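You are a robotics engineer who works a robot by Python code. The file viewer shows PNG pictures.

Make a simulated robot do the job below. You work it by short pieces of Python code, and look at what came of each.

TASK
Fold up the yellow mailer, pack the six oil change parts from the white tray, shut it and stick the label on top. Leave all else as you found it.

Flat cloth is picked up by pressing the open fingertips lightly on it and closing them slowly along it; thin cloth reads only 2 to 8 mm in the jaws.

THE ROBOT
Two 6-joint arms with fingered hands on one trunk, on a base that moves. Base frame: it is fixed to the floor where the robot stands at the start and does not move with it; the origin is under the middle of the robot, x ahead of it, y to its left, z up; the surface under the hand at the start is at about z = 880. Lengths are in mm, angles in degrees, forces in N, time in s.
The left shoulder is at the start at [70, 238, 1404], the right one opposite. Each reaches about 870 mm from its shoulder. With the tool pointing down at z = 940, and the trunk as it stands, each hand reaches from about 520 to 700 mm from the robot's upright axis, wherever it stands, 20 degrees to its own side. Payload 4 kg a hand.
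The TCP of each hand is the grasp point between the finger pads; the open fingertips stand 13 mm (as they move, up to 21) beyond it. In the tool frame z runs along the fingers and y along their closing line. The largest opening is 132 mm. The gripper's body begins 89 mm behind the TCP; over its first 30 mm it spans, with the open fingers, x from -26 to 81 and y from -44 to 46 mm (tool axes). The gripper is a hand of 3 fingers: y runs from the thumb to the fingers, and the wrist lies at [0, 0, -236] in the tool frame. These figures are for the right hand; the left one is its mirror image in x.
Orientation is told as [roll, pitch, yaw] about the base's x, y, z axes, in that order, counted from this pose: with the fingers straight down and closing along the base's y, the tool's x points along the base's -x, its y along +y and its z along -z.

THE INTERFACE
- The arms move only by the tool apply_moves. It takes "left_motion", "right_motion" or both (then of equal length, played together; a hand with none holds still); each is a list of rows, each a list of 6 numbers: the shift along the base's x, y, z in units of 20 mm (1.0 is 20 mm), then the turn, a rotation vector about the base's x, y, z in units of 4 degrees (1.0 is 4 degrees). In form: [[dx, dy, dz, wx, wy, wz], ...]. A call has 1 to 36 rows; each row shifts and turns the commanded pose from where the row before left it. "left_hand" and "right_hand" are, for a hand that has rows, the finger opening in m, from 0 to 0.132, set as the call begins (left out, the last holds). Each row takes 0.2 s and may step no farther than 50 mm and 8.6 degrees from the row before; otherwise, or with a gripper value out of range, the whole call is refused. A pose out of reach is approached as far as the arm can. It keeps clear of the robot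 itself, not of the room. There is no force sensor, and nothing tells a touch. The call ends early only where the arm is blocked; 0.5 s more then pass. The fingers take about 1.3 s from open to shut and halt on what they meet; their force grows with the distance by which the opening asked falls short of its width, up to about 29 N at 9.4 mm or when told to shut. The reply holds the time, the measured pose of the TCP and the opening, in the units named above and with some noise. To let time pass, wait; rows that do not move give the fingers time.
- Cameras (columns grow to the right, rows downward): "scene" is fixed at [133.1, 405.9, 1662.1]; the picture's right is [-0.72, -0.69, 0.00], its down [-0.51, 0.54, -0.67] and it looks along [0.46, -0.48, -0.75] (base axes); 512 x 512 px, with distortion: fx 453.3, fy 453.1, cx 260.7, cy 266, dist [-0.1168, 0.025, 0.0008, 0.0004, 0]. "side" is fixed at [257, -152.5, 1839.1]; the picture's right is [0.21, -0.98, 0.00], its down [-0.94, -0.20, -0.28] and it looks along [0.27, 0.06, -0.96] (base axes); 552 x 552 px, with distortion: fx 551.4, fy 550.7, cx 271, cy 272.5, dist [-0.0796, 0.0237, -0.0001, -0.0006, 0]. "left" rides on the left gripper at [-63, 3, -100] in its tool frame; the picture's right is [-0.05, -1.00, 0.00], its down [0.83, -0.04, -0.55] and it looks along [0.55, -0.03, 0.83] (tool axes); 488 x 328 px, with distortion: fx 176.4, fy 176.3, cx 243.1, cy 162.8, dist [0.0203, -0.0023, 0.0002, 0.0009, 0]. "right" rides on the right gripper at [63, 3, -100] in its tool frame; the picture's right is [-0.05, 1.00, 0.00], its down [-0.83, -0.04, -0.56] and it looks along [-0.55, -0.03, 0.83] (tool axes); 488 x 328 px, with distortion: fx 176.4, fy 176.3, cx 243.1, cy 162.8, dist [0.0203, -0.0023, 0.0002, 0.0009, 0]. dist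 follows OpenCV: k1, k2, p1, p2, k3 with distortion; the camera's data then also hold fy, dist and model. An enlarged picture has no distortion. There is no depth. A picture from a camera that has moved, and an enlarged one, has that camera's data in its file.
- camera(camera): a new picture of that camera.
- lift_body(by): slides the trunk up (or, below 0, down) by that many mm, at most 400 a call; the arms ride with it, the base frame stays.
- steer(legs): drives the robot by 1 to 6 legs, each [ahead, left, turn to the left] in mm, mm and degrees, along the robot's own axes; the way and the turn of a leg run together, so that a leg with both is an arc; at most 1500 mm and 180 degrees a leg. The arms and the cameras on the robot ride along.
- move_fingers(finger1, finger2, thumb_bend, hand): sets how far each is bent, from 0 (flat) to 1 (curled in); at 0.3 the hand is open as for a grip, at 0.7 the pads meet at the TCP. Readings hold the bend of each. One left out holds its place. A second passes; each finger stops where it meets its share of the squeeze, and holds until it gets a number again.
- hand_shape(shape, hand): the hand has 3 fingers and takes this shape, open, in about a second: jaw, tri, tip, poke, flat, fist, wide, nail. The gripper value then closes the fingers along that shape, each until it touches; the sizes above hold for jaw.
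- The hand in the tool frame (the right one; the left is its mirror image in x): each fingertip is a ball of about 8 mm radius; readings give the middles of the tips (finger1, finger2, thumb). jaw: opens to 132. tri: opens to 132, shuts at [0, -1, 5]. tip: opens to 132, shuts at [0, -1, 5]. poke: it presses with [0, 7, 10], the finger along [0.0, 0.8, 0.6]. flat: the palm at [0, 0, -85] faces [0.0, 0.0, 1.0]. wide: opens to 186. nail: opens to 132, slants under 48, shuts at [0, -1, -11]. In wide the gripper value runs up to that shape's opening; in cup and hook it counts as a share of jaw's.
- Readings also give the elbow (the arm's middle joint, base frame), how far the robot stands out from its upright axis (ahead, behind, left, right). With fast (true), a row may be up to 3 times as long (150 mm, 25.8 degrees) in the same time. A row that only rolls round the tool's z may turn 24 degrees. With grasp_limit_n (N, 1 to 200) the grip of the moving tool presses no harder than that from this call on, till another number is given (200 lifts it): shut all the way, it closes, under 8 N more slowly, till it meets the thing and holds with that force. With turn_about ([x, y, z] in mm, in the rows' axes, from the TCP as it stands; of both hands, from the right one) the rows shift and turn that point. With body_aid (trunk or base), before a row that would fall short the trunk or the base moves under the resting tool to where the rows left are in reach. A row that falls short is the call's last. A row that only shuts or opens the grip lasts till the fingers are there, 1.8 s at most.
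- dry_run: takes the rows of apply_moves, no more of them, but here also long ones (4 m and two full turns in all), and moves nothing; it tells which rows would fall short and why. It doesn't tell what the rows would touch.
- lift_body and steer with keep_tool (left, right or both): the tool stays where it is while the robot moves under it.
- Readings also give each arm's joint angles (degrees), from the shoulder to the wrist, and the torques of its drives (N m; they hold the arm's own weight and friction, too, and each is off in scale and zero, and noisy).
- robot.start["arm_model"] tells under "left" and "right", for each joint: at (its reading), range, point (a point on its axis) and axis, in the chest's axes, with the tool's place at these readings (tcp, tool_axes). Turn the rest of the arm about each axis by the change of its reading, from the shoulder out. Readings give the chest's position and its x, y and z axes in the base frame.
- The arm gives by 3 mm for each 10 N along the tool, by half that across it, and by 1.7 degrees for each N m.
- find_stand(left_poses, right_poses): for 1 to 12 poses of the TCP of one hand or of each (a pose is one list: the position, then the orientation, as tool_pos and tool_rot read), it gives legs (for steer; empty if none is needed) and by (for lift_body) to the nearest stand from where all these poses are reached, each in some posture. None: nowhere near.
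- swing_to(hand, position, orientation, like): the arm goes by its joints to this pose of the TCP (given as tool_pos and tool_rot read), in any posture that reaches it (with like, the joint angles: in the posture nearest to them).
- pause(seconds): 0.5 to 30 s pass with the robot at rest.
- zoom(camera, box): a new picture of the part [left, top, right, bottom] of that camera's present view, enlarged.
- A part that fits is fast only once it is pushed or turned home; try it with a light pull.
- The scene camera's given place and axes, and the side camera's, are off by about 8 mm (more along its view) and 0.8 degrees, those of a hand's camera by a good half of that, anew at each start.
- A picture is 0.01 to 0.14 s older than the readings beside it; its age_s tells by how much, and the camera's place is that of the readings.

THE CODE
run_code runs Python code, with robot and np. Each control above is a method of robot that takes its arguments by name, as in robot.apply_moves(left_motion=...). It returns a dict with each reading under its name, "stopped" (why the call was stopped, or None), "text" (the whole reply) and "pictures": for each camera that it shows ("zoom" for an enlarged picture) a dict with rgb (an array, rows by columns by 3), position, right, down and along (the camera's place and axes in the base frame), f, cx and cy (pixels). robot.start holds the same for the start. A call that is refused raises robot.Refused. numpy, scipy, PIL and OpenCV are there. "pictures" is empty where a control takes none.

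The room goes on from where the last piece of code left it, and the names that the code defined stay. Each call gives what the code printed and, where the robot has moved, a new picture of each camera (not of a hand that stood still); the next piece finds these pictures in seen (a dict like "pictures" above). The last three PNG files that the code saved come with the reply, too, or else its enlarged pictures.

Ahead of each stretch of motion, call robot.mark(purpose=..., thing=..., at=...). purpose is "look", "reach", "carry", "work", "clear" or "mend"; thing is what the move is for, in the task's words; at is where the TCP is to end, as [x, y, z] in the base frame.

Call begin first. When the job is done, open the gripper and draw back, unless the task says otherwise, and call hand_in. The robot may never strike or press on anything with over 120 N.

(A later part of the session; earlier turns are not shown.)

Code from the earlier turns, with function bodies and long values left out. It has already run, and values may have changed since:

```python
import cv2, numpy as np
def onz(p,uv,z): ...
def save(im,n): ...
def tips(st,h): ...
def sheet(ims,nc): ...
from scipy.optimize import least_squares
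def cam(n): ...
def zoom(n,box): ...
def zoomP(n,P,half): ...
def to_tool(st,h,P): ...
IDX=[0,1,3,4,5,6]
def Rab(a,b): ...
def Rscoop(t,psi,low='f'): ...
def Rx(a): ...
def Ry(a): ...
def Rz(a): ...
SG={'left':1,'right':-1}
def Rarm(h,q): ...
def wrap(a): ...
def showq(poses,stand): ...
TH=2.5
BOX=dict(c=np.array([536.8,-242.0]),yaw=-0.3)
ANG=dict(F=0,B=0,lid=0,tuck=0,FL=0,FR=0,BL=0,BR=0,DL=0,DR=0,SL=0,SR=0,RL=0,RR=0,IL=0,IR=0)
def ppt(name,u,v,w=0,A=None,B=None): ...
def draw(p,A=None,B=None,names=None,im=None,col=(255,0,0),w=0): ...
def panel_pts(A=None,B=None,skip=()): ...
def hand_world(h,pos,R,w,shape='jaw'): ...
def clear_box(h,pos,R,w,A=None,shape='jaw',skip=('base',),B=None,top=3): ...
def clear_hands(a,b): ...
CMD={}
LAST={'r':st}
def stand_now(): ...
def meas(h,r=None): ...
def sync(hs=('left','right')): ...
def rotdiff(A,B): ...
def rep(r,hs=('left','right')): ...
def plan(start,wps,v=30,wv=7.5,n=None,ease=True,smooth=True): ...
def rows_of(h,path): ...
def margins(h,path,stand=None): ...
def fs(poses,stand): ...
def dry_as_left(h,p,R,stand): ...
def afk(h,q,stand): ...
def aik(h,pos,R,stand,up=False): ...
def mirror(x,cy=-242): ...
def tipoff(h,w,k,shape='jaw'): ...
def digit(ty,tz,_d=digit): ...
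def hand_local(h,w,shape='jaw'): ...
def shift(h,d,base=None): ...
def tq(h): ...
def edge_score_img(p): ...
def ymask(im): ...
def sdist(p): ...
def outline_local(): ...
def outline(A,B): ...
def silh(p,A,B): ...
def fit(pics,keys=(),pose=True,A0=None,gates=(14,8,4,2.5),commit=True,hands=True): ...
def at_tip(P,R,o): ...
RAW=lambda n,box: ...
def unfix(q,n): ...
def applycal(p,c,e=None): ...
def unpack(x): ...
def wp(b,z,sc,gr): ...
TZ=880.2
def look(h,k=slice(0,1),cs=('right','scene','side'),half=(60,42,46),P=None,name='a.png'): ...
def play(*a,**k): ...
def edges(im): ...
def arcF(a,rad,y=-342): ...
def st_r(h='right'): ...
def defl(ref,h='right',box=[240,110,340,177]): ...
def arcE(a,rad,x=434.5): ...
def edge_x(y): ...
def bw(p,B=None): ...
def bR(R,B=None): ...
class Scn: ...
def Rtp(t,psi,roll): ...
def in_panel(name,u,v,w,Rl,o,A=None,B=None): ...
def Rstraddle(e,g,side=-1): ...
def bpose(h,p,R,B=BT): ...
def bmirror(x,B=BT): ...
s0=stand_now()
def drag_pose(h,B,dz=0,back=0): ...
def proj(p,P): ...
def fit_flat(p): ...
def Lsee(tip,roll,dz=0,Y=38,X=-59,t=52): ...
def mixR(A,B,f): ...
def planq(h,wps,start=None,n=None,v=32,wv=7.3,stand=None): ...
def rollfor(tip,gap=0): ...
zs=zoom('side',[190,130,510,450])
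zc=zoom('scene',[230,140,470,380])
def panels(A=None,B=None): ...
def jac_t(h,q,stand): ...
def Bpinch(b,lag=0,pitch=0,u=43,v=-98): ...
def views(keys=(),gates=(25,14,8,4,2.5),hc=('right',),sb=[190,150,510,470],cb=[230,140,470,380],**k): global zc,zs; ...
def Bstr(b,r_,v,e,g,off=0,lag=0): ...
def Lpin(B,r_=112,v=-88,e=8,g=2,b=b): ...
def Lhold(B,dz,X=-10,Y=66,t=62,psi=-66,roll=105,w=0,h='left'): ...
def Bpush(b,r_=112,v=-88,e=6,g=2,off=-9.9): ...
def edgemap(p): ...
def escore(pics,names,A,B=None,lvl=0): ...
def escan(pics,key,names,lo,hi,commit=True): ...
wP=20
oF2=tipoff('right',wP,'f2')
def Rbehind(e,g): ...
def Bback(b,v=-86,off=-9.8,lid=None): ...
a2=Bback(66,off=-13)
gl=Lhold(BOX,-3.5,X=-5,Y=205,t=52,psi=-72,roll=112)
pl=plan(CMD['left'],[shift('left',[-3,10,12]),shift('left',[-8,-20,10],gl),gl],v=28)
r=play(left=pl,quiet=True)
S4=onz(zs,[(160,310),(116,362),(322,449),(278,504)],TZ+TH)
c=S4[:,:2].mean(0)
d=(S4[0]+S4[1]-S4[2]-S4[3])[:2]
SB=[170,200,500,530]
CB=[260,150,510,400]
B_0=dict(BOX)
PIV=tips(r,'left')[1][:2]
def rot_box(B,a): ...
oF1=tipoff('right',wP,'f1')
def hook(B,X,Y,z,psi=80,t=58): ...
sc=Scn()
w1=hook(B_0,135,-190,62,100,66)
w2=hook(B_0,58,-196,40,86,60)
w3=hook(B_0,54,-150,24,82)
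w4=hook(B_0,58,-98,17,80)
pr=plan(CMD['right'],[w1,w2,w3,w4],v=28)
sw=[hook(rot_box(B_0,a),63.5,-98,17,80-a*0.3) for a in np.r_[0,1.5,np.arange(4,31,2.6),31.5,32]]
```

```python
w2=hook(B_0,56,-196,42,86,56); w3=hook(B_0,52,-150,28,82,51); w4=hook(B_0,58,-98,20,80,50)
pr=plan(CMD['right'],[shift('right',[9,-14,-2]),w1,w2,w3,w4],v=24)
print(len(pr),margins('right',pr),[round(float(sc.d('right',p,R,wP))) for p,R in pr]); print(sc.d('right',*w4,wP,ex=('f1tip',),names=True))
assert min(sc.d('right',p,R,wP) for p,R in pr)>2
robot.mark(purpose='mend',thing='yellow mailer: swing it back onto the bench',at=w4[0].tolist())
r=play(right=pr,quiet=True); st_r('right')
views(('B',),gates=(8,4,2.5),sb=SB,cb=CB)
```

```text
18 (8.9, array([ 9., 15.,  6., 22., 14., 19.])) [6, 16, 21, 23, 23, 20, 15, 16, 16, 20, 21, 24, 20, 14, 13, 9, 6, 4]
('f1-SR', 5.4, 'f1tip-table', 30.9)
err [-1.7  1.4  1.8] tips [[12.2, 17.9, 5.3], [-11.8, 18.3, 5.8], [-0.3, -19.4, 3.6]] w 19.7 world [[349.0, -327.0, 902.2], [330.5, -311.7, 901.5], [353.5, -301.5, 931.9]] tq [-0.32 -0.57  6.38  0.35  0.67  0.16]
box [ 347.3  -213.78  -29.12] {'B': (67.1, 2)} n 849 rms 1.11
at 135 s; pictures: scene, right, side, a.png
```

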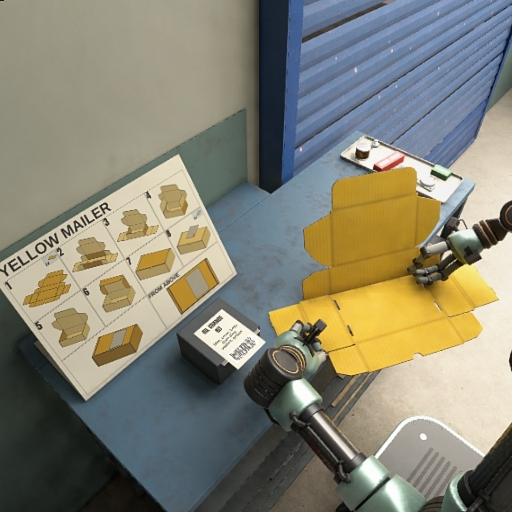

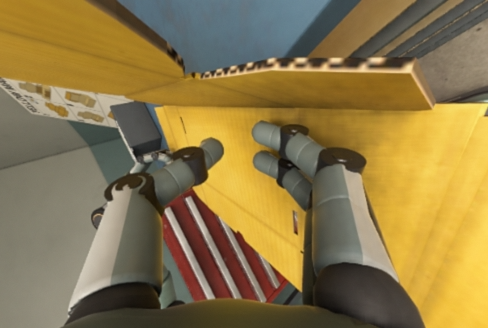

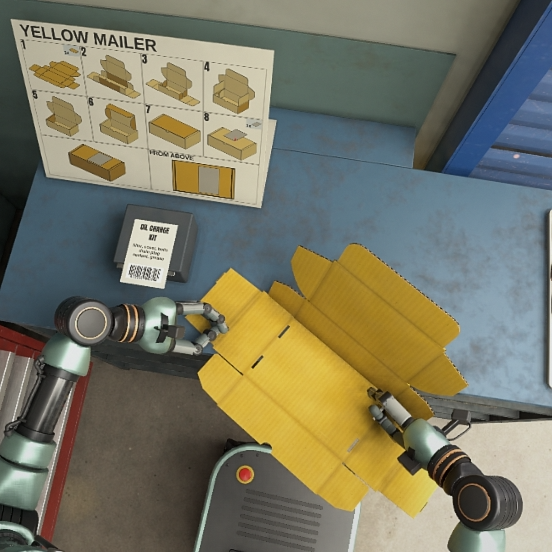

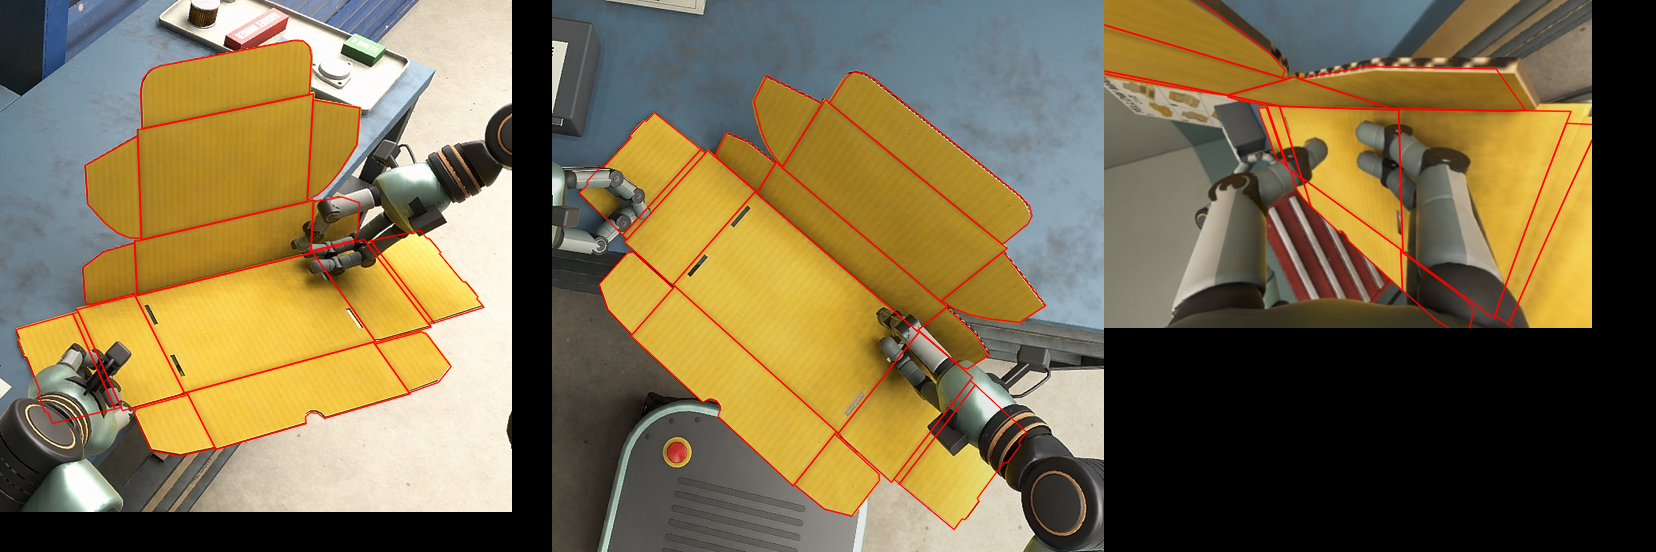

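```python
sw=[hook(rot_box(B_0,a),64.5,-98,19,80-a*0.3,50) for a in np.r_[0,1.2,np.arange(3,31,2.3),31.7,32.2]]
robot.mark(purpose='mend',thing='yellow mailer: swing it back onto the bench',at=sw[-1][0].tolist())
r=play(left=[shift('left',[0,0,1.5])],right=sw,quiet=True); st_r('left'); st_r('right')
BOX.update(rot_box(B_0,31)); views(('B','lid'))
```

```text
err [-0.1  1.5  2.7] tips [[-11.9, 1.6, 3.2], [12.7, 1.2, 2.5], [-0.1, 1.0, 1.1]] w 0.1 world [[408.9, -35.3, 908.8], [413.2, -18.8, 891.1], [410.2, -26.1, 901.3]] tq [ 1.16  9.27  2.32 -0.45 -0.75  0.1 ]
err [-1.2  1.  -0.8] tips [[12.2, 17.9, 5.3], [-11.8, 18.3, 5.8], [-0.3, -19.4, 3.6]] w 19.5 world [[529.3, -313.1, 898.6], [506.3, -306.1, 897.9], [523.7, -287.7, 928.2]] tq [13.11  0.33  5.37  0.21  0.77  0.13]
box [ 456.42 -219.03    2.4 ] {'B': (52.8, 4), 'lid': (0.2, 10)} n 824 rms 1.15
at 143 s; pictures: scene, right, side, a.png
```

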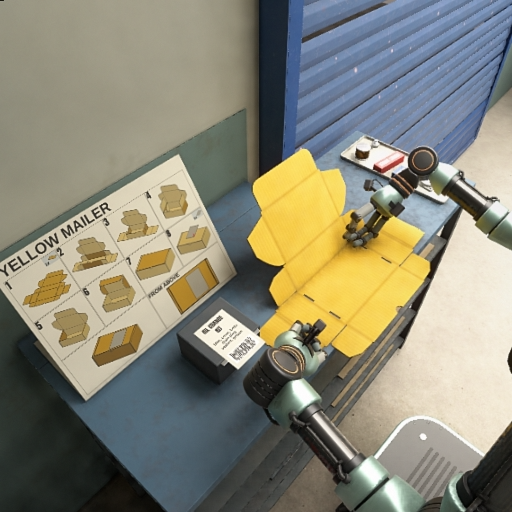

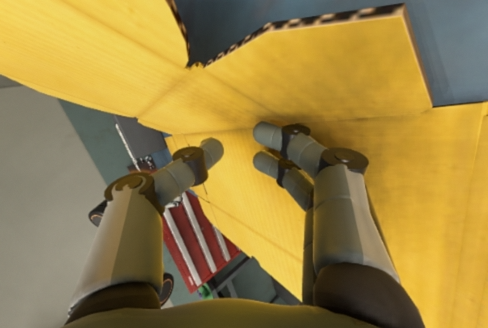

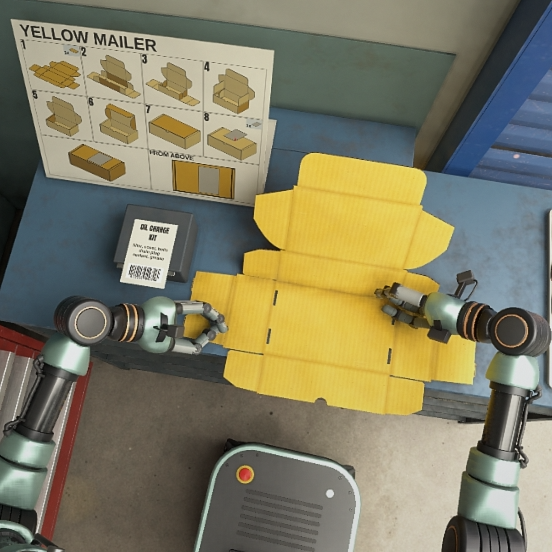

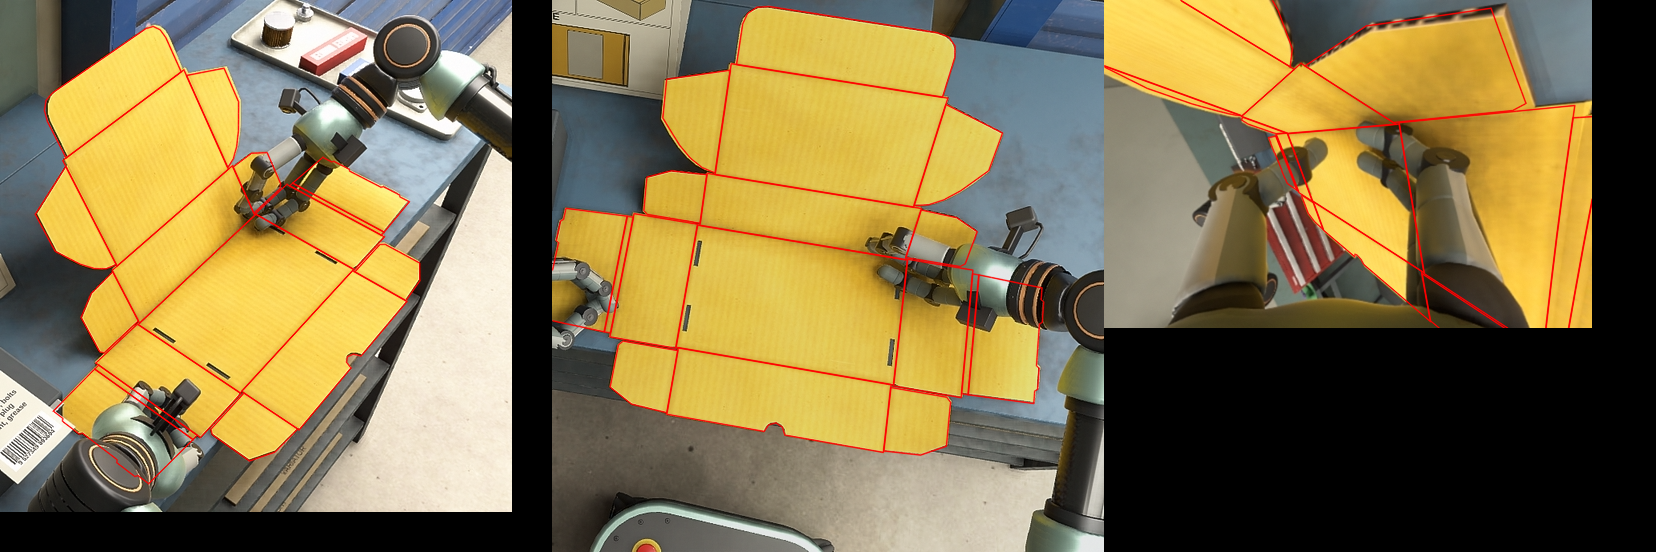

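```python
ANG.update(B=64,lid=1)
wH=84
def Hside(B,dz,Y=224,t=13,X=0,w=wH):
    R=bR(Ry(-np.degrees(np.arctan(12*np.sin(np.radians(t))/(w+17))))@Rscoop(t,-90)@Rz(90),B)
    oT=tipoff('left',w,'th'); oF=tipoff('left',w,'f2'); return (bw([X,Y,TH+8.8+dz],B)-R@(oT+oF)/2,R)
def Bback(b,v=None,off=-9.8):
    e=np.interp(b,[64,90,120,163],[-8,-11,-20,-35]); g=np.interp(b,[64,90,120,163],[4,10,10,5]); r_=np.interp(b,[64,110,135,163],[100,100,90,60])
    return in_panel('B',r_,10 if v is None else v,off,Rbehind(e,g),oF2,dict(B=b))
ST=(s0[0]+62,s0[1],s0[2],-76)
gl=Hside(BOX,0); C,rr,N=hand_world('left',*gl,wH); print(aik('left',*gl,ST)[0],[C[N==k+'tip'][-1].round(1) for k in ('f1','f2','th')])
def d_disp(C,rr):
    q=(C-[533.,114.5,917.])@Rz(3.2); e=np.abs(q)-[55,60,38]; d1=np.linalg.norm(np.maximum(e,0),axis=1)+np.minimum(e.max(1),0)
    q=(C-[501,112,955.3])@Rz(3.2); e=np.abs(q)-[57,38,0.5]; d2=np.linalg.norm(np.maximum(e,0),axis=1)
    return round(float((np.minimum(d1,d2)-rr).min()),1)
print('disp',d_disp(C,rr))
for b in (64,80,100,120,140,163):
    x=Bback(b); sc=Scn(dict(B=b,lid=3),skip=('base','SL','RL','IL')); q,m=aik('right',*x,ST)[0]
    print(b,x[0].round(0),sc.d('right',*x,wP,ex=('f2tip',),names=True),q[IDX].round(0),round(m,1),sc.d('left',*gl,wH,names=True)[:2],clear_hands(('left',*gl,wH),('right',*x,wP)))
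x=Bback(64,v=-180,off=-20); print(aik('right',*x,ST)[0])
```

```text
(array([  -0.71,   11.17,    0.  ,  117.54,   26.18, -112.32,   13.52]), 2.6797370322989877) [array([498.1, -10.6, 896.9]), array([497.3,  12.7, 891.5]), array([396.8,  -3.2, 891.5])]
disp 12.5
64 [ 595. -205.  978.] ('f2-lid', 1.6, 'f1-table', 43.5) [ 41.  -2.  30.  85. -99.  97.] 4.6 ('f1tip-BL', 30.2) ('cam-f2tip', 184.5)
80 [ 565. -205.  994.] ('f2-lid', 2.1, 'f1-table', 63.6) [  31.   -3.   55.   81. -101.   96.] 13.8 ('f1tip-BL', 28.9) ('cam-thtip', 168.6)
100 [ 524. -205. 1002.] ('f2-lid', 3.4, 'f2-table', 77.0) [  22.   -4.   75.   75. -104.   86.] 10.5 ('cam-DL', 20.4) ('cam-thtip', 144.7)
120 [ 485. -205.  992.] ('f2-lid', 4.9, 'f2-table', 69.9) [  15.   -6.   87.   68. -108.   71.] 6.1 ('cam-DL', 1.3) ('cam-thtip', 133.6)
140 [ 458. -205.  965.] ('f2-lid', 6.2, 'f2-table', 49.4) [   9.   -9.   94.   59. -110.   51.] 0.9 ('f1tip-BL', 24.1) ('cam-thtip', 138.3)
163 [ 454. -205.  926.] ('f2-B', 8.2, 'f2tip-table', 19.5) [   4.  -12.   99.   44. -106.   25.] -7.9 ('f1tip-BL', 25.6) ('cam-f1tip', 154.2)
(array([  50.98,   15.04,    0.  ,   11.  ,   87.17, -114.6 ,   86.69]), -13.78850179666648)
at 143 s; pictures: none, as the robot has not moved
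```

```python
ST=(s0[0]+45,s0[1],s0[2],-76)
def Bback(b,v=None,off=-9.8):
    I=lambda ys: np.interp(b,[64,75,90,105,120,140,163],ys)
    return in_panel('B',I([56,70,90,100,100,88,60]),I([-92,-70,-30,0,5,-20,-55]) if v is None else v,off,Rbehind(I([-3,-6,-10,-15,-20,-28,-36]),I([17,15,12,10,10,8,5])),oF2,dict(B=b))
gl=Hside(BOX,0,Y=226,t=15); C,rr,N=hand_world('left',*gl,wH); print(aik('left',*gl,ST)[0],d_disp(C,rr))
for b in (64,75,90,105,120,140,163):
    x=Bback(b); sc=Scn(dict(B=b,lid=3),skip=('base','SL','RL','IL')); q,m=aik('right',*x,ST)[0]
    print(b,x[0].round(0),sc.d('right',*x,wP,ex=('f2tip',),names=True),q[IDX].round(0),round(m,1),sc.d('left',*gl,wH,names=True)[:2])
sc=Scn()
o1=hook(BOX,56,-150,30,76,52); o2=hook(BOX,66,-204,30,78,58)
o3=hook(BOX,112,-206,28,80,62); o4=Bback(64,v=-150,off=-17); o5=Bback(64,off=-13)
p1=plan(CMD['right'],[o1,o2],v=26); o2s=(o2[0]+[45,0,0],o2[1])
p2=plan(o2s,[o4,o5],v=24)
print(margins('right',p1),[round(float(sc.d('right',p,R,wP))) for p,R in p1],[round(float(sc.d('right',o2[0]+[d,0,0],o2[1],wP))) for d in (0,15,30,45)])
print(margins('right',[o2s]+p2,ST),[round(float(sc.d('right',p,R,wP))) for p,R in p2])
```

```text
(array([   1.79,   12.95,    0.  ,  114.06,   29.95, -110.57,   13.97]), 4.425828287610386) 8.2
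64 [ 579. -305.  939.] ('f2-BR', -0.7, 'f1-table', 15.7) [  42.    6.   32.   76. -103.   97.] 5.2 ('f1tip-BL', 32.2)
75 [ 570. -283.  961.] ('f2-B', 0.2, 'f1-table', 36.6) [  35.    5.   47.   79. -103.   96.] 11.8 ('f1tip-BL', 31.3)
90 [ 546. -244.  990.] ('f2-lid', 1.7, 'f1-table', 65.6) [  29.    1.   63.   79. -103.   91.] 12.1 ('f1tip-BL', 29.7)
105 [ 514. -215. 1002.] ('f2-lid', 3.7, 'f2-table', 77.4) [  23.   -3.   74.   75. -105.   82.] 10.2 ('cam-DL', 13.4)
120 [ 483. -210.  995.] ('f2-lid', 5.1, 'f2-table', 73.4) [  18.   -5.   84.   69. -107.   71.] 7.5 ('cam-DL', 7.1)
140 [ 457. -235.  967.] ('f2-lid', 6.6, 'f2-table', 51.8) [  13.   -4.   91.   63. -110.   51.] 5.0 ('f1tip-BL', 26.3)
163 [ 457. -269.  926.] ('f2-B', 8.5, 'f2tip-table', 19.5) [   8.   -1.   96.   56. -106.   27.] 9.1 ('f1tip-BL', 27.9)
(26.2, array([2., 4., 5., 6., 1., 4.])) [1, 9, 12, 11, 13, 12] [12, 12, 8, 13]
(-3.0, array([ 9.,  2., 18.,  2.,  5.,  7.])) [14, 14, 9, 7, 8, 6, 6, 4, 2]
at 143 s; pictures: none, as the robot has not moved
```

```python
DX=55; ST=(s0[0]+DX,s0[1],s0[2],-76)
o2=hook(BOX,60,-206,30,78,58); p1=plan(CMD['right'],[o1,o2],n=8); o2s=(o2[0]+[DX,0,0],o2[1])
o4=in_panel('B',48,-150,-17,Rbehind(1,20),oF2,dict(B=64))
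p2=plan(o2s,[o4,o5],v=24); print(margins('right',[o2s]+p2,ST),[round(float(sc.d('right',p,R,wP))) for p,R in p2])
up=Hside(BOX,12,Y=226,t=15); up0=(up[0]-[DX,0,0],up[1])
pl=plan(CMD['left'],[shift('left',[0,0,16]),up0],n=8)
print(margins('left',pl),margins('left',[up],ST),[d_disp(*hand_world('left',p,R,wH)[:2]) for p,R in pl],[round(float(sc.d('left',p,R,wH))) for p,R in pl])
robot.mark(purpose='reach',thing='yellow mailer, back wall',at=o5[0].tolist())
r=play(left=pl,right=p1,lw=wH,quiet=True)
def drive(leg):
    a=np.array(stand_now()); r=robot.steer(legs=[leg]); LAST['r']=r; b=np.array(stand_now())
    for h in SG:
        p,R=CMD[h]; Q=Rz(b[2]-a[2]); CMD[h]=(Q@(p-[a[0],a[1],0])+[b[0],b[1],0],Q@R)
    rep(r); return r
r=drive([DX,0,0]); views(('B','lid'))
```

```text
(7.8, array([ 5.,  2., 10.,  1.,  4.,  1.])) [13, 12, 9, 8, 6, 5, 4, 3, 2]
(3.0, array([2., 4., 3., 8., 7., 6.])) (2.7, 0) [19.2, 24.6, 29.5, 30.9, 30.6, 29.9, 29.3, 29.1] [8, 11, 13, 15, 18, 17, 14, 12]
t 148.6 stopped None stand [  40.3 -225.9    0.1  -76.2]
left [444.4   1.5 909.6] w 82.4 q [   0   15  118   33 -112   17]  err [-1.77 -0.22 -0.09] rot [0.09 0.22 0.12]
right [ 566.8 -413.2  926.3] w 19.4 q [ 15  22  81  78 -88  98]  err [-1.51  1.98 -2.13] rot [ 0.   0.  -0.1]
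box [ 456.51 -219.52    2.71] {'B': (53.8, 3), 'lid': (-1.4, 10)} n 856 rms 1.16
at 149 s; pictures: scene, right, left, side, a.png
```

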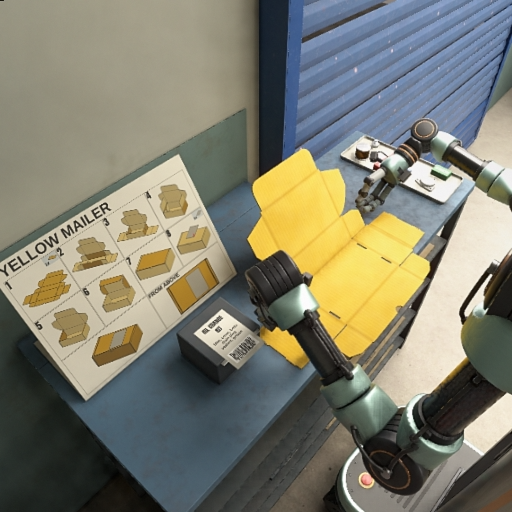

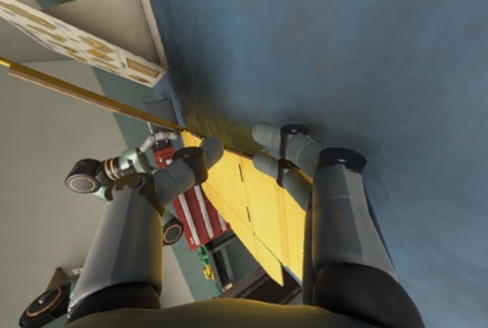

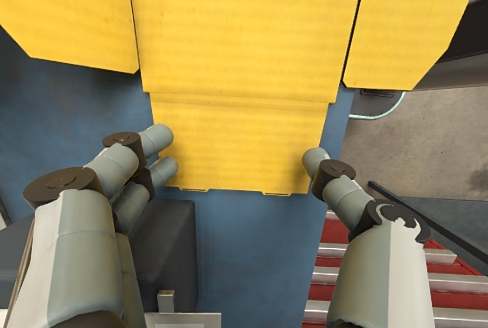

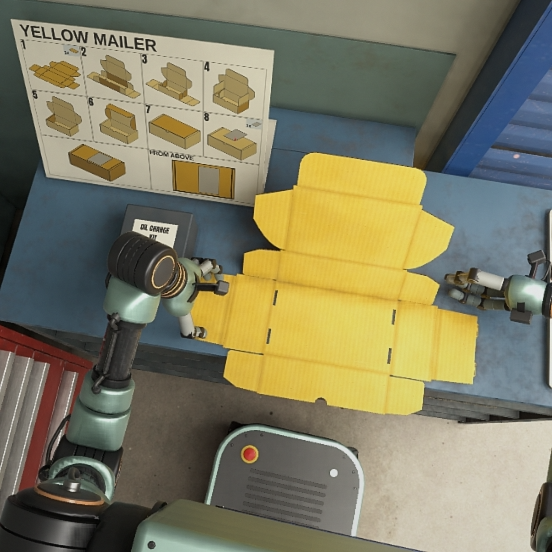

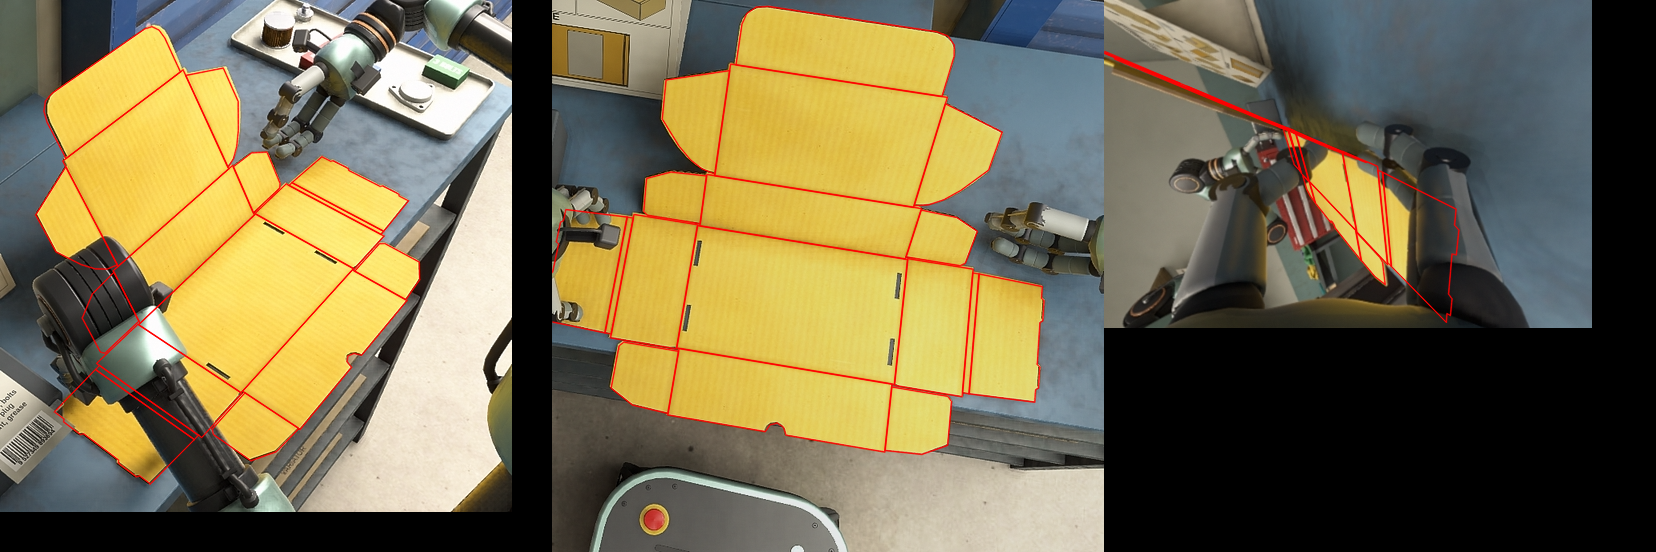

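```python
ANG['lid']=0
def Bback(b,v=None,off=-9.8):
    I=lambda ys: np.interp(b,[54,64,75,90,105,120,140,163],ys)
    return in_panel('B',I([60,62,70,90,100,100,88,60]),I([-100,-90,-70,-30,0,5,-20,-55]) if v is None else v,off,Rbehind(I([0,-3,-6,-10,-15,-20,-28,-36]),I([17,17,15,12,10,10,8,5])),oF2,dict(B=b))
sc=Scn()
o4=in_panel('B',56,-165,-15,Rbehind(2,17),oF2,dict(B=54)); o5=Bback(54,off=-13)
p2=plan(CMD['right'],[o4,o5],v=20); print(margins('right',p2),[sc.d('right',p,R,wP,names=True) for p,R in p2])
```

```text
(-3.5, array([10.,  2., 20.,  3.,  4.,  5.])) [('thtip-BR', 16.9, 'f1-table', 13.0), ('f2tip-BR', 19.0, 'f1-table', 10.5), ('f2tip-BR', 15.3, 'f1-table', 8.5), ('f2tip-BR', 10.9, 'f1-table', 6.9), ('f2tip-BR', 7.0, 'f1-table', 5.8), ('f2tip-BR', 5.6, 'f1-table', 5.1), ('f2tip-BR', 4.9, 'f1-table', 4.9), ('f2-BR', 3.2, 'f1-table', 5.4), ('f2-BR', 2.7, 'f1-table', 6.5), ('f2-BR', 0.1, 'f1-table', 7.9), ('f2-BR', -0.3, 'f1-table', 8.7)]
at 149 s; pictures: none, as the robot has not moved
```

```python
W=[]
for vv in (-170,-135,-100):
    best=[]
    for r_ in (44,52,60):
        for e in (0,3,6,9):
            for g in (10,15,20,25):
                for ro in (-20,-10,0,10):
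                    p,R=in_panel('B',r_,vv,-12,Rbehind(e,g)@Rz(ro),oF2,dict(B=54)); d=sc.d('right',p,R,wP,ex=('f2tip',)); m=aik('right',p,R,stand_now())[0][1]
                    best.append((round(float(min(d,m)),1),round(float(d),1),round(m,1),r_,e,g,ro))
    best.sort(reverse=True); print(vv,best[:5])
```

```text
-170 [(10.3, 10.3, 10.7, 60, 9, 25, 0), (10.0, 10.0, 11.7, 60, 9, 20, 0), (9.6, 9.6, 12.4, 60, 9, 10, -10), (9.2, 9.2, 10.6, 60, 9, 25, 10), (9.1, 9.1, 11.2, 60, 9, 15, 0)]
-135 [(0.5, 0.5, 4.5, 52, 3, 10, -10), (-0.2, -0.1, -0.2, 44, 0, 25, -10), (-0.2, -0.2, 4.5, 60, 3, 10, -10), (-0.6, -0.1, -0.6, 52, 0, 25, -10), (-0.8, -0.2, -0.8, 52, 0, 20, -10)]
-100 [(-0.0, -0.0, 1.7, 60, 0, 10, -10), (-0.1, -0.1, 2.3, 52, 0, 20, -10), (-0.1, -0.1, 1.8, 52, 0, 10, -10), (-0.2, -0.2, 2.1, 52, 0, 15, -10), (-0.2, -0.2, 2.0, 60, 0, 20, -10)]
at 149 s; pictures: none, as the robot has not moved
```

```python
def Bin(b,r_,vv,off,e,g,ro): return in_panel('B',r_,vv,off,Rbehind(e,g)@Rz(ro),oF2,dict(B=b))
p2=plan(CMD['right'],[Bin(54,58,-168,-13,7,14,-8),Bin(54,55,-132,-13,3,11,-10),Bin(56,58,-102,-11,1,12,-8)],v=22)
gl=Hside(BOX,-7,Y=226,t=15)
print(margins('right',p2),[round(float(sc.d('right',p,R,wP))) for p,R in p2])
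r=play(left=plan(CMD['left'],[gl],n=4),right=p2,quiet=True); st_r('left')
robot.mark(purpose='work',thing='yellow mailer: crease the back wall',at=Bback(163)[0].tolist())
pr=[Bin(60,60,-95,-9.8,-1,14,-4)]+[Bback(b) for b in (65,70,75,81,87,93,99,105)]
r=play(right=pr,quiet=True); st_r('left'); st_r('right')
ANG.update(B=103,lid=3); views(('B','lid'),gates=(10,6,4,2.5))
```

```text
(4.5, array([ 5.,  2., 10.,  1.,  4.,  3.])) [14, 13, 12, 6, 4, 3, -1, -3, -4]
err [-0.6  0.1  8.8] tips [[-12.4, 49.2, 5.5], [12.1, 49.9, 5.3], [0.5, -50.7, 3.6]] w 84.1 world [[495.1, -9.4, 898.9], [494.9, 14.3, 892.9], [394.8, -0.8, 894.3]] tq [-0.19  6.17  0.61 -0.32 -0.71  0.02]
err [-0.6  0.2  8.8] tips [[-12.4, 49.2, 5.5], [12.1, 49.9, 5.3], [0.5, -50.7, 3.6]] w 84.0 world [[495.1, -9.4, 899.1], [495.0, 14.4, 893.0], [394.8, -0.7, 894.1]] tq [ 0.03  5.58  0.21 -0.51 -0.65  0.03]
err [-1.3  2.3 -1.5] tips [[12.2, 17.9, 5.3], [-11.8, 16.0, 5.3], [-0.3, -19.4, 3.6]] w 19.2 world [[527.5, -207.0, 984.6], [504.7, -213.9, 981.4], [506.5, -206.4, 1017.9]] tq [15.09 -2.74  5.33  0.46 -0.01  0.16]
box [ 455.63 -219.32    2.59] {'B': (102.0, 53), 'lid': (4.6, 63)} n 697 rms 0.89
at 154 s; pictures: scene, right, left, side, a.png
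```

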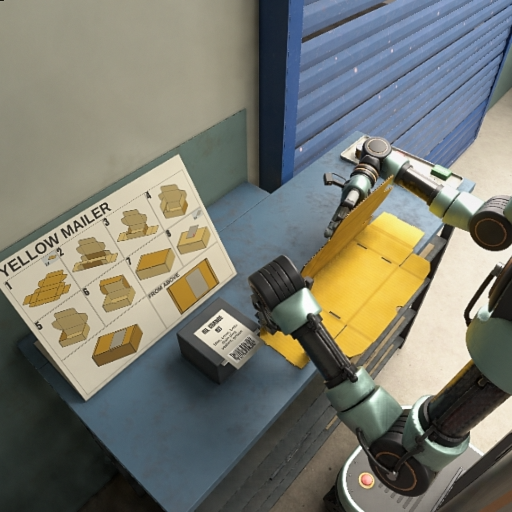

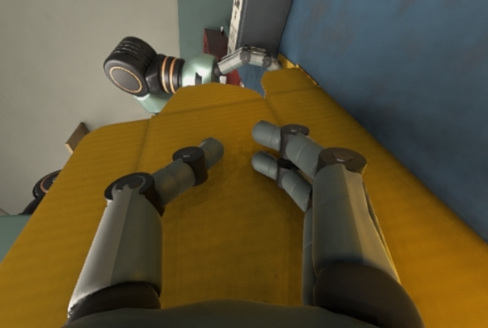

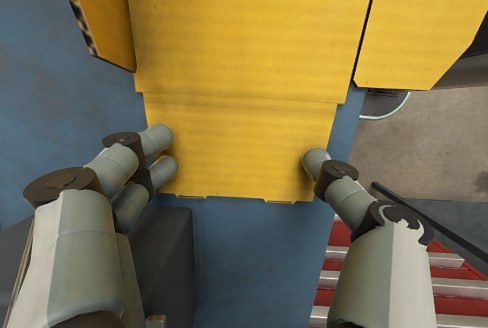

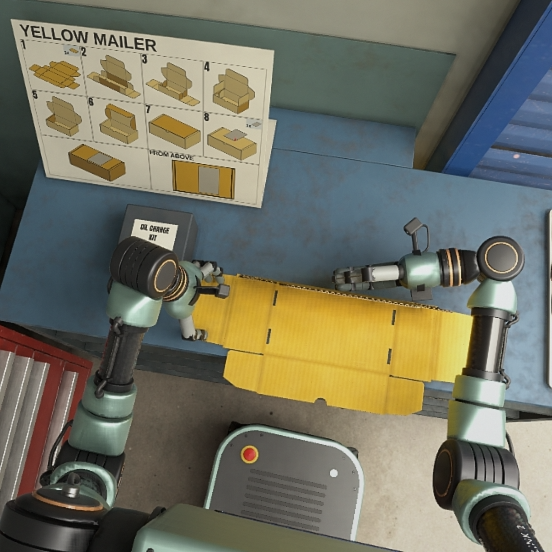

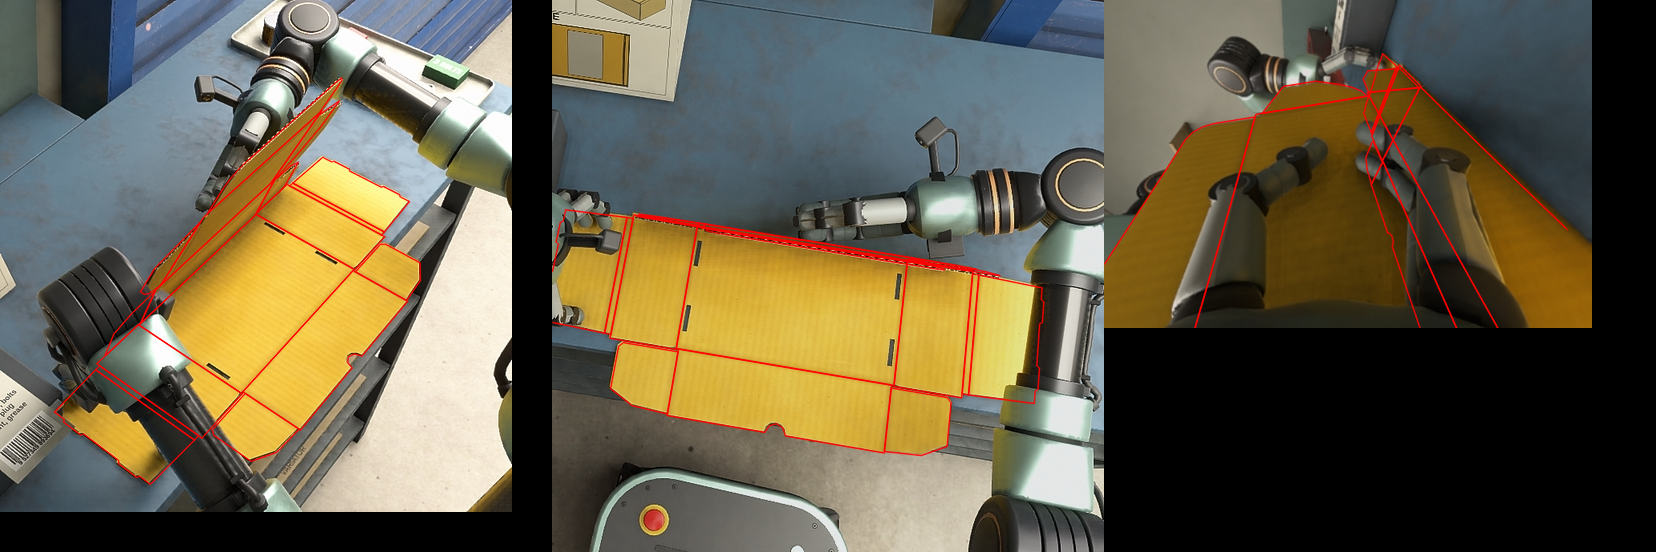

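```python
pr=[Bback(b) for b in (109,115,121,127,133,139,145,150,155,159,162,163)]
r=play(right=pr,quiet=True); st_r('left'); st_r('right')
ANG.update(B=160,lid=3); views(None); escan([zs,zc],'B',['BL','BR'],148,170); escan([zs,zc],'lid',['tuck','DL','DR'],-8,15); views(None,hc=('right','left'))
```

```text
err [-3.1  0.3  7.9] tips [[-12.4, 49.2, 5.5], [13.0, 52.0, 5.1], [0.7, -48.8, 4.1]] w 85.1 world [[492.7, -8.8, 898.2], [494.4, 15.9, 892.0], [394.3, -1.0, 892.8]] tq [-0.4   7.12  0.31 -0.84 -1.72 -0.1 ]
err [-7.1  8.5 12.4] tips [[12.2, 17.9, 5.3], [-12.2, 2.8, 1.5], [-0.3, -19.4, 3.6]] w 17.5 world [[468.4, -250.1, 939.8], [448.8, -267.1, 927.0], [429.8, -257.8, 940.9]] tq [ 1.   12.33 -5.11 -4.96  1.34  0.47]
B [(149.5, 0.2)]
lid [(-2.5, 0.29), (13.0, 0.28), (-6.0, 0.27)]
at 162 s; pictures: scene, right, left, side, a.png
```

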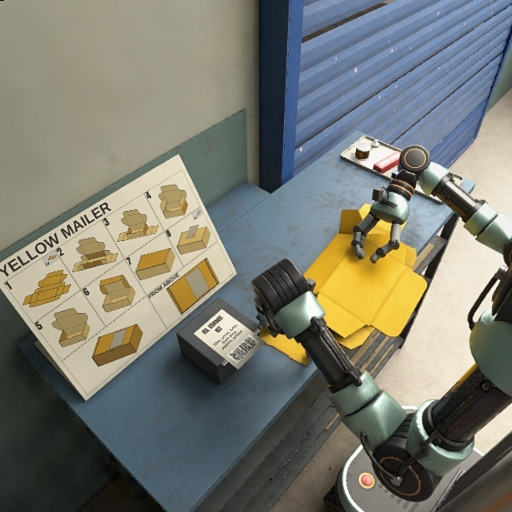

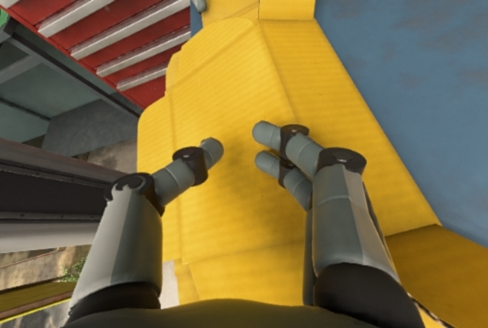

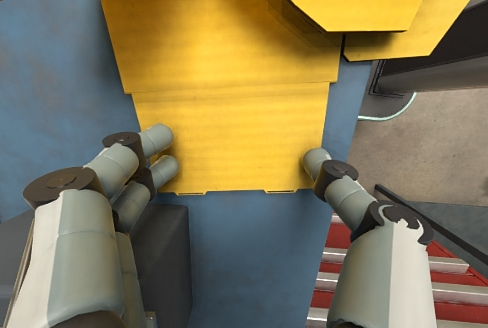

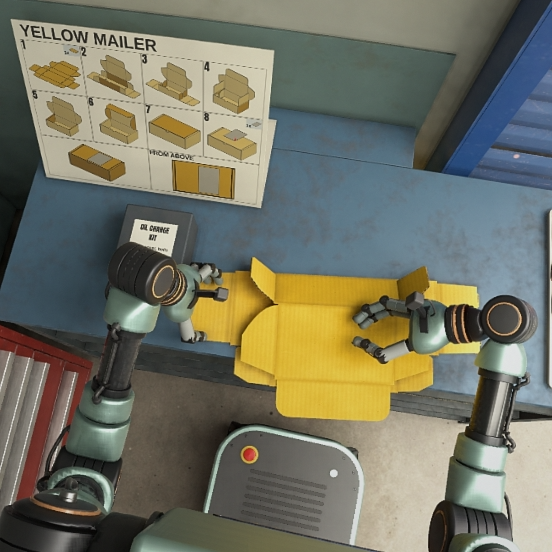

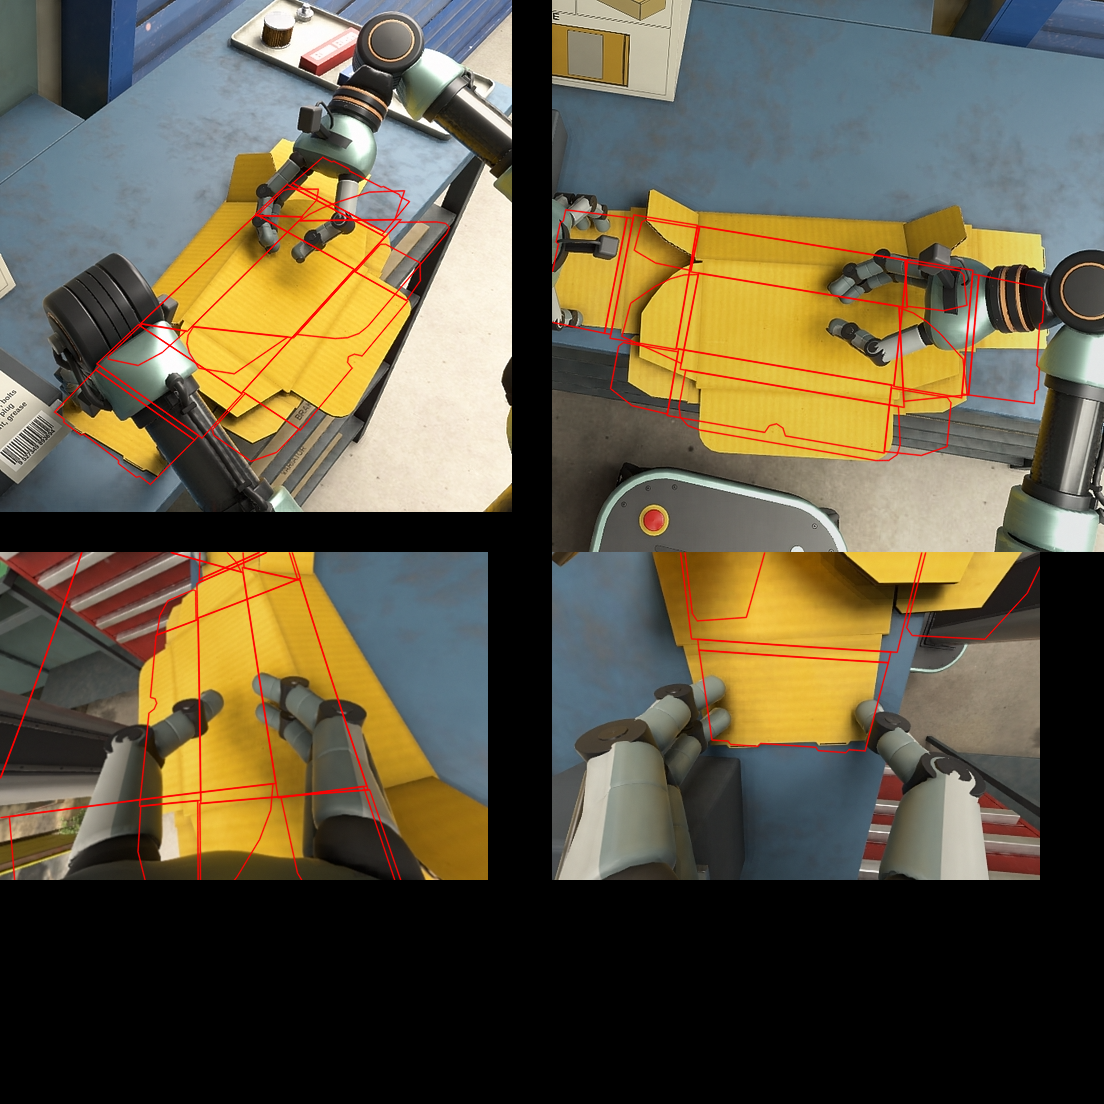

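```python
zsA,zcA=zs,zc; zlA=cam('left'); zrA=cam('right')
pr=plan(CMD['right'],[shift('right',[6,2,26]),shift('right',[30,6,56])],n=6)
robot.mark(purpose='clear',thing='yellow mailer, back wall',at=pr[-1][0].tolist())
def pickfit(obs,keys,pose=True,A0=None):
    A={**ANG,**(A0 or {})}; x0=np.array([*BOX['c'],BOX['yaw']]+[A[k] for k in keys],float)
    def f(x):
        a={**A,**dict(zip(keys,x[3:]))}; b=dict(c=x[:2],yaw=x[2])
        return np.r_[np.concatenate([proj(p,ppt(n,u,v,0,a,b))[0]-uv for p,n,u,v,uv in obs]),(x-x0)[:3]*(0.01 if pose else 100),(x-x0)[3:]*0.005]
    s=least_squares(f,x0); x=s.x; print(np.round(x[:3],1),dict(zip(keys,np.round(x[3:],1).tolist())),'res',np.round(np.abs(s.fun[:2*len(obs)]).max(),1))
    ANG.update(dict(zip(keys,x[3:]))); BOX.update(c=x[:2],yaw=x[2])
save(cv2.resize(zsA['rgb'][160:480],None,fx=2,fy=2,interpolation=cv2.INTER_CUBIC),'b.png')
r=play(right=pr,quiet=True); st_r('right')
views(None)
```

```text
err [-3.1  1.8 -1.7] tips [[12.2, 17.9, 5.3], [-12.5, 17.0, 4.4], [-0.3, -19.4, 3.6]] w 19.8 world [[502.6, -251.0, 981.1], [495.6, -266.4, 963.0], [464.0, -258.3, 983.3]] tq [11.71 -0.46  4.89  0.24  0.27  0.16]
at 167 s; pictures: scene, right, side, b.png, a.png
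```

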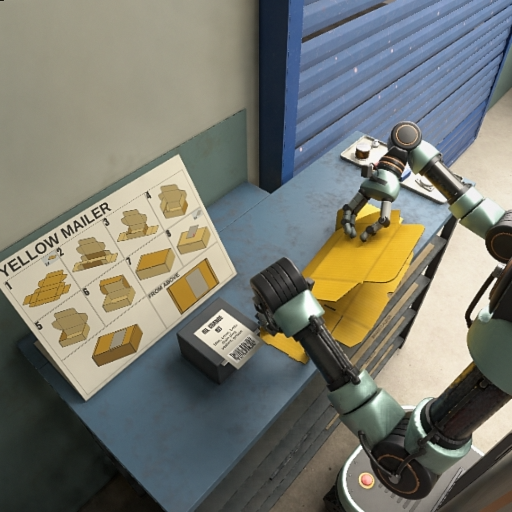

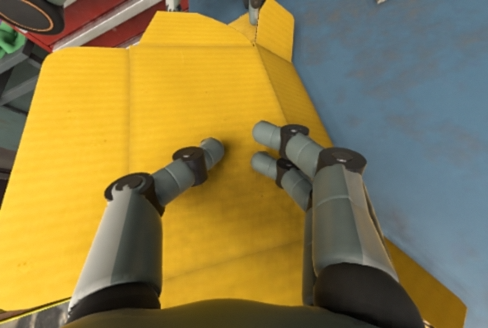

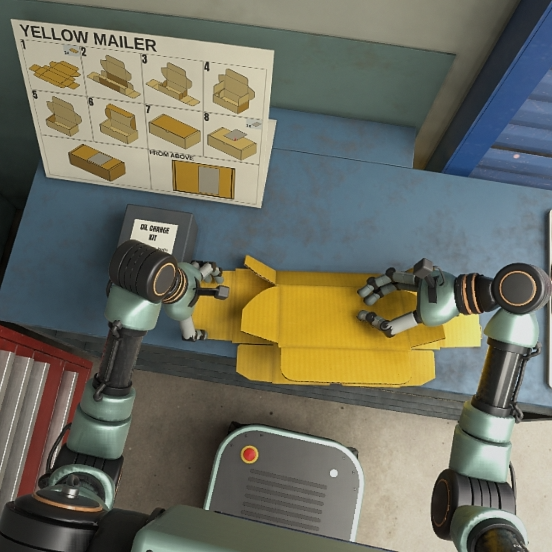

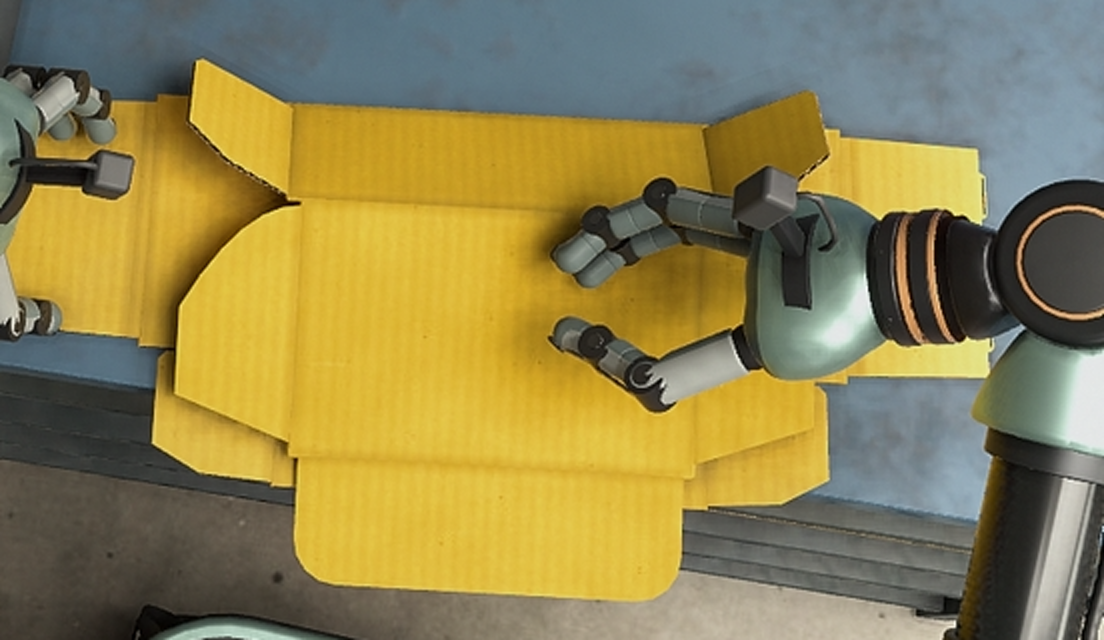

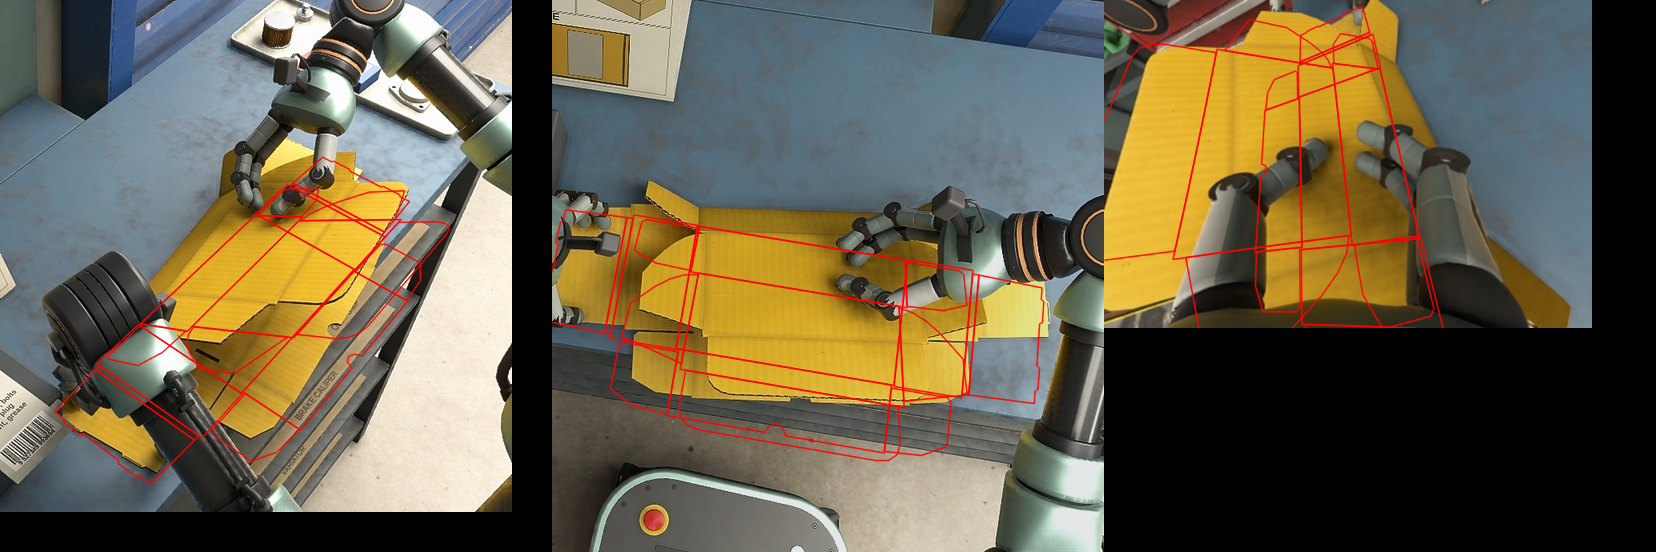

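```python
T2=lambda a,b:np.array([a/2,b/2+160.])
obs=[(zsA,'B',0,110.7,T2(291,104)),(zsA,'B',0,-110.7,T2(705,126)),(zsA,'B',68.7,110.7,T2(288,198)),(zsA,'BL',61.7,-51.5,T2(190,122)),(zsA,'BL',59.6,-5,T2(200,60)),(zsA,'BR',59.6,5,T2(812,92)),(zsA,'BR',61.7,51.5,T2(830,152)),(zsA,'lid',129,102.5,T2(288,456)),(zsA,'lid',129,-102.5,T2(695,477)),(zsA,'IR',66.8,60.7,T2(978,149)),(zsA,'FL',61.7,51.5,T2(152,442))]
pickfit(obs,('B','lid','BL','BR'),A0=dict(B=145,lid=25,BL=-40,BR=-40))
save(sheet([draw(zcA),draw(zsA)],2),'b.png')
z1=zoom('side',[225,240,315,330]); z2=zoomP('scene',[ppt('B',0,110)],45); z3=zoom('left',[30,0,230,134])
save(sheet([z1['rgb'],z2['rgb'],z3['rgb']],3),'a.png')
```

```text
[ 484.1 -221.3    9. ] {'B': 150.7, 'lid': 38.7, 'BL': -33.9, 'BR': -35.6} res 1.1
at 167 s; pictures: b.png, a.png
```

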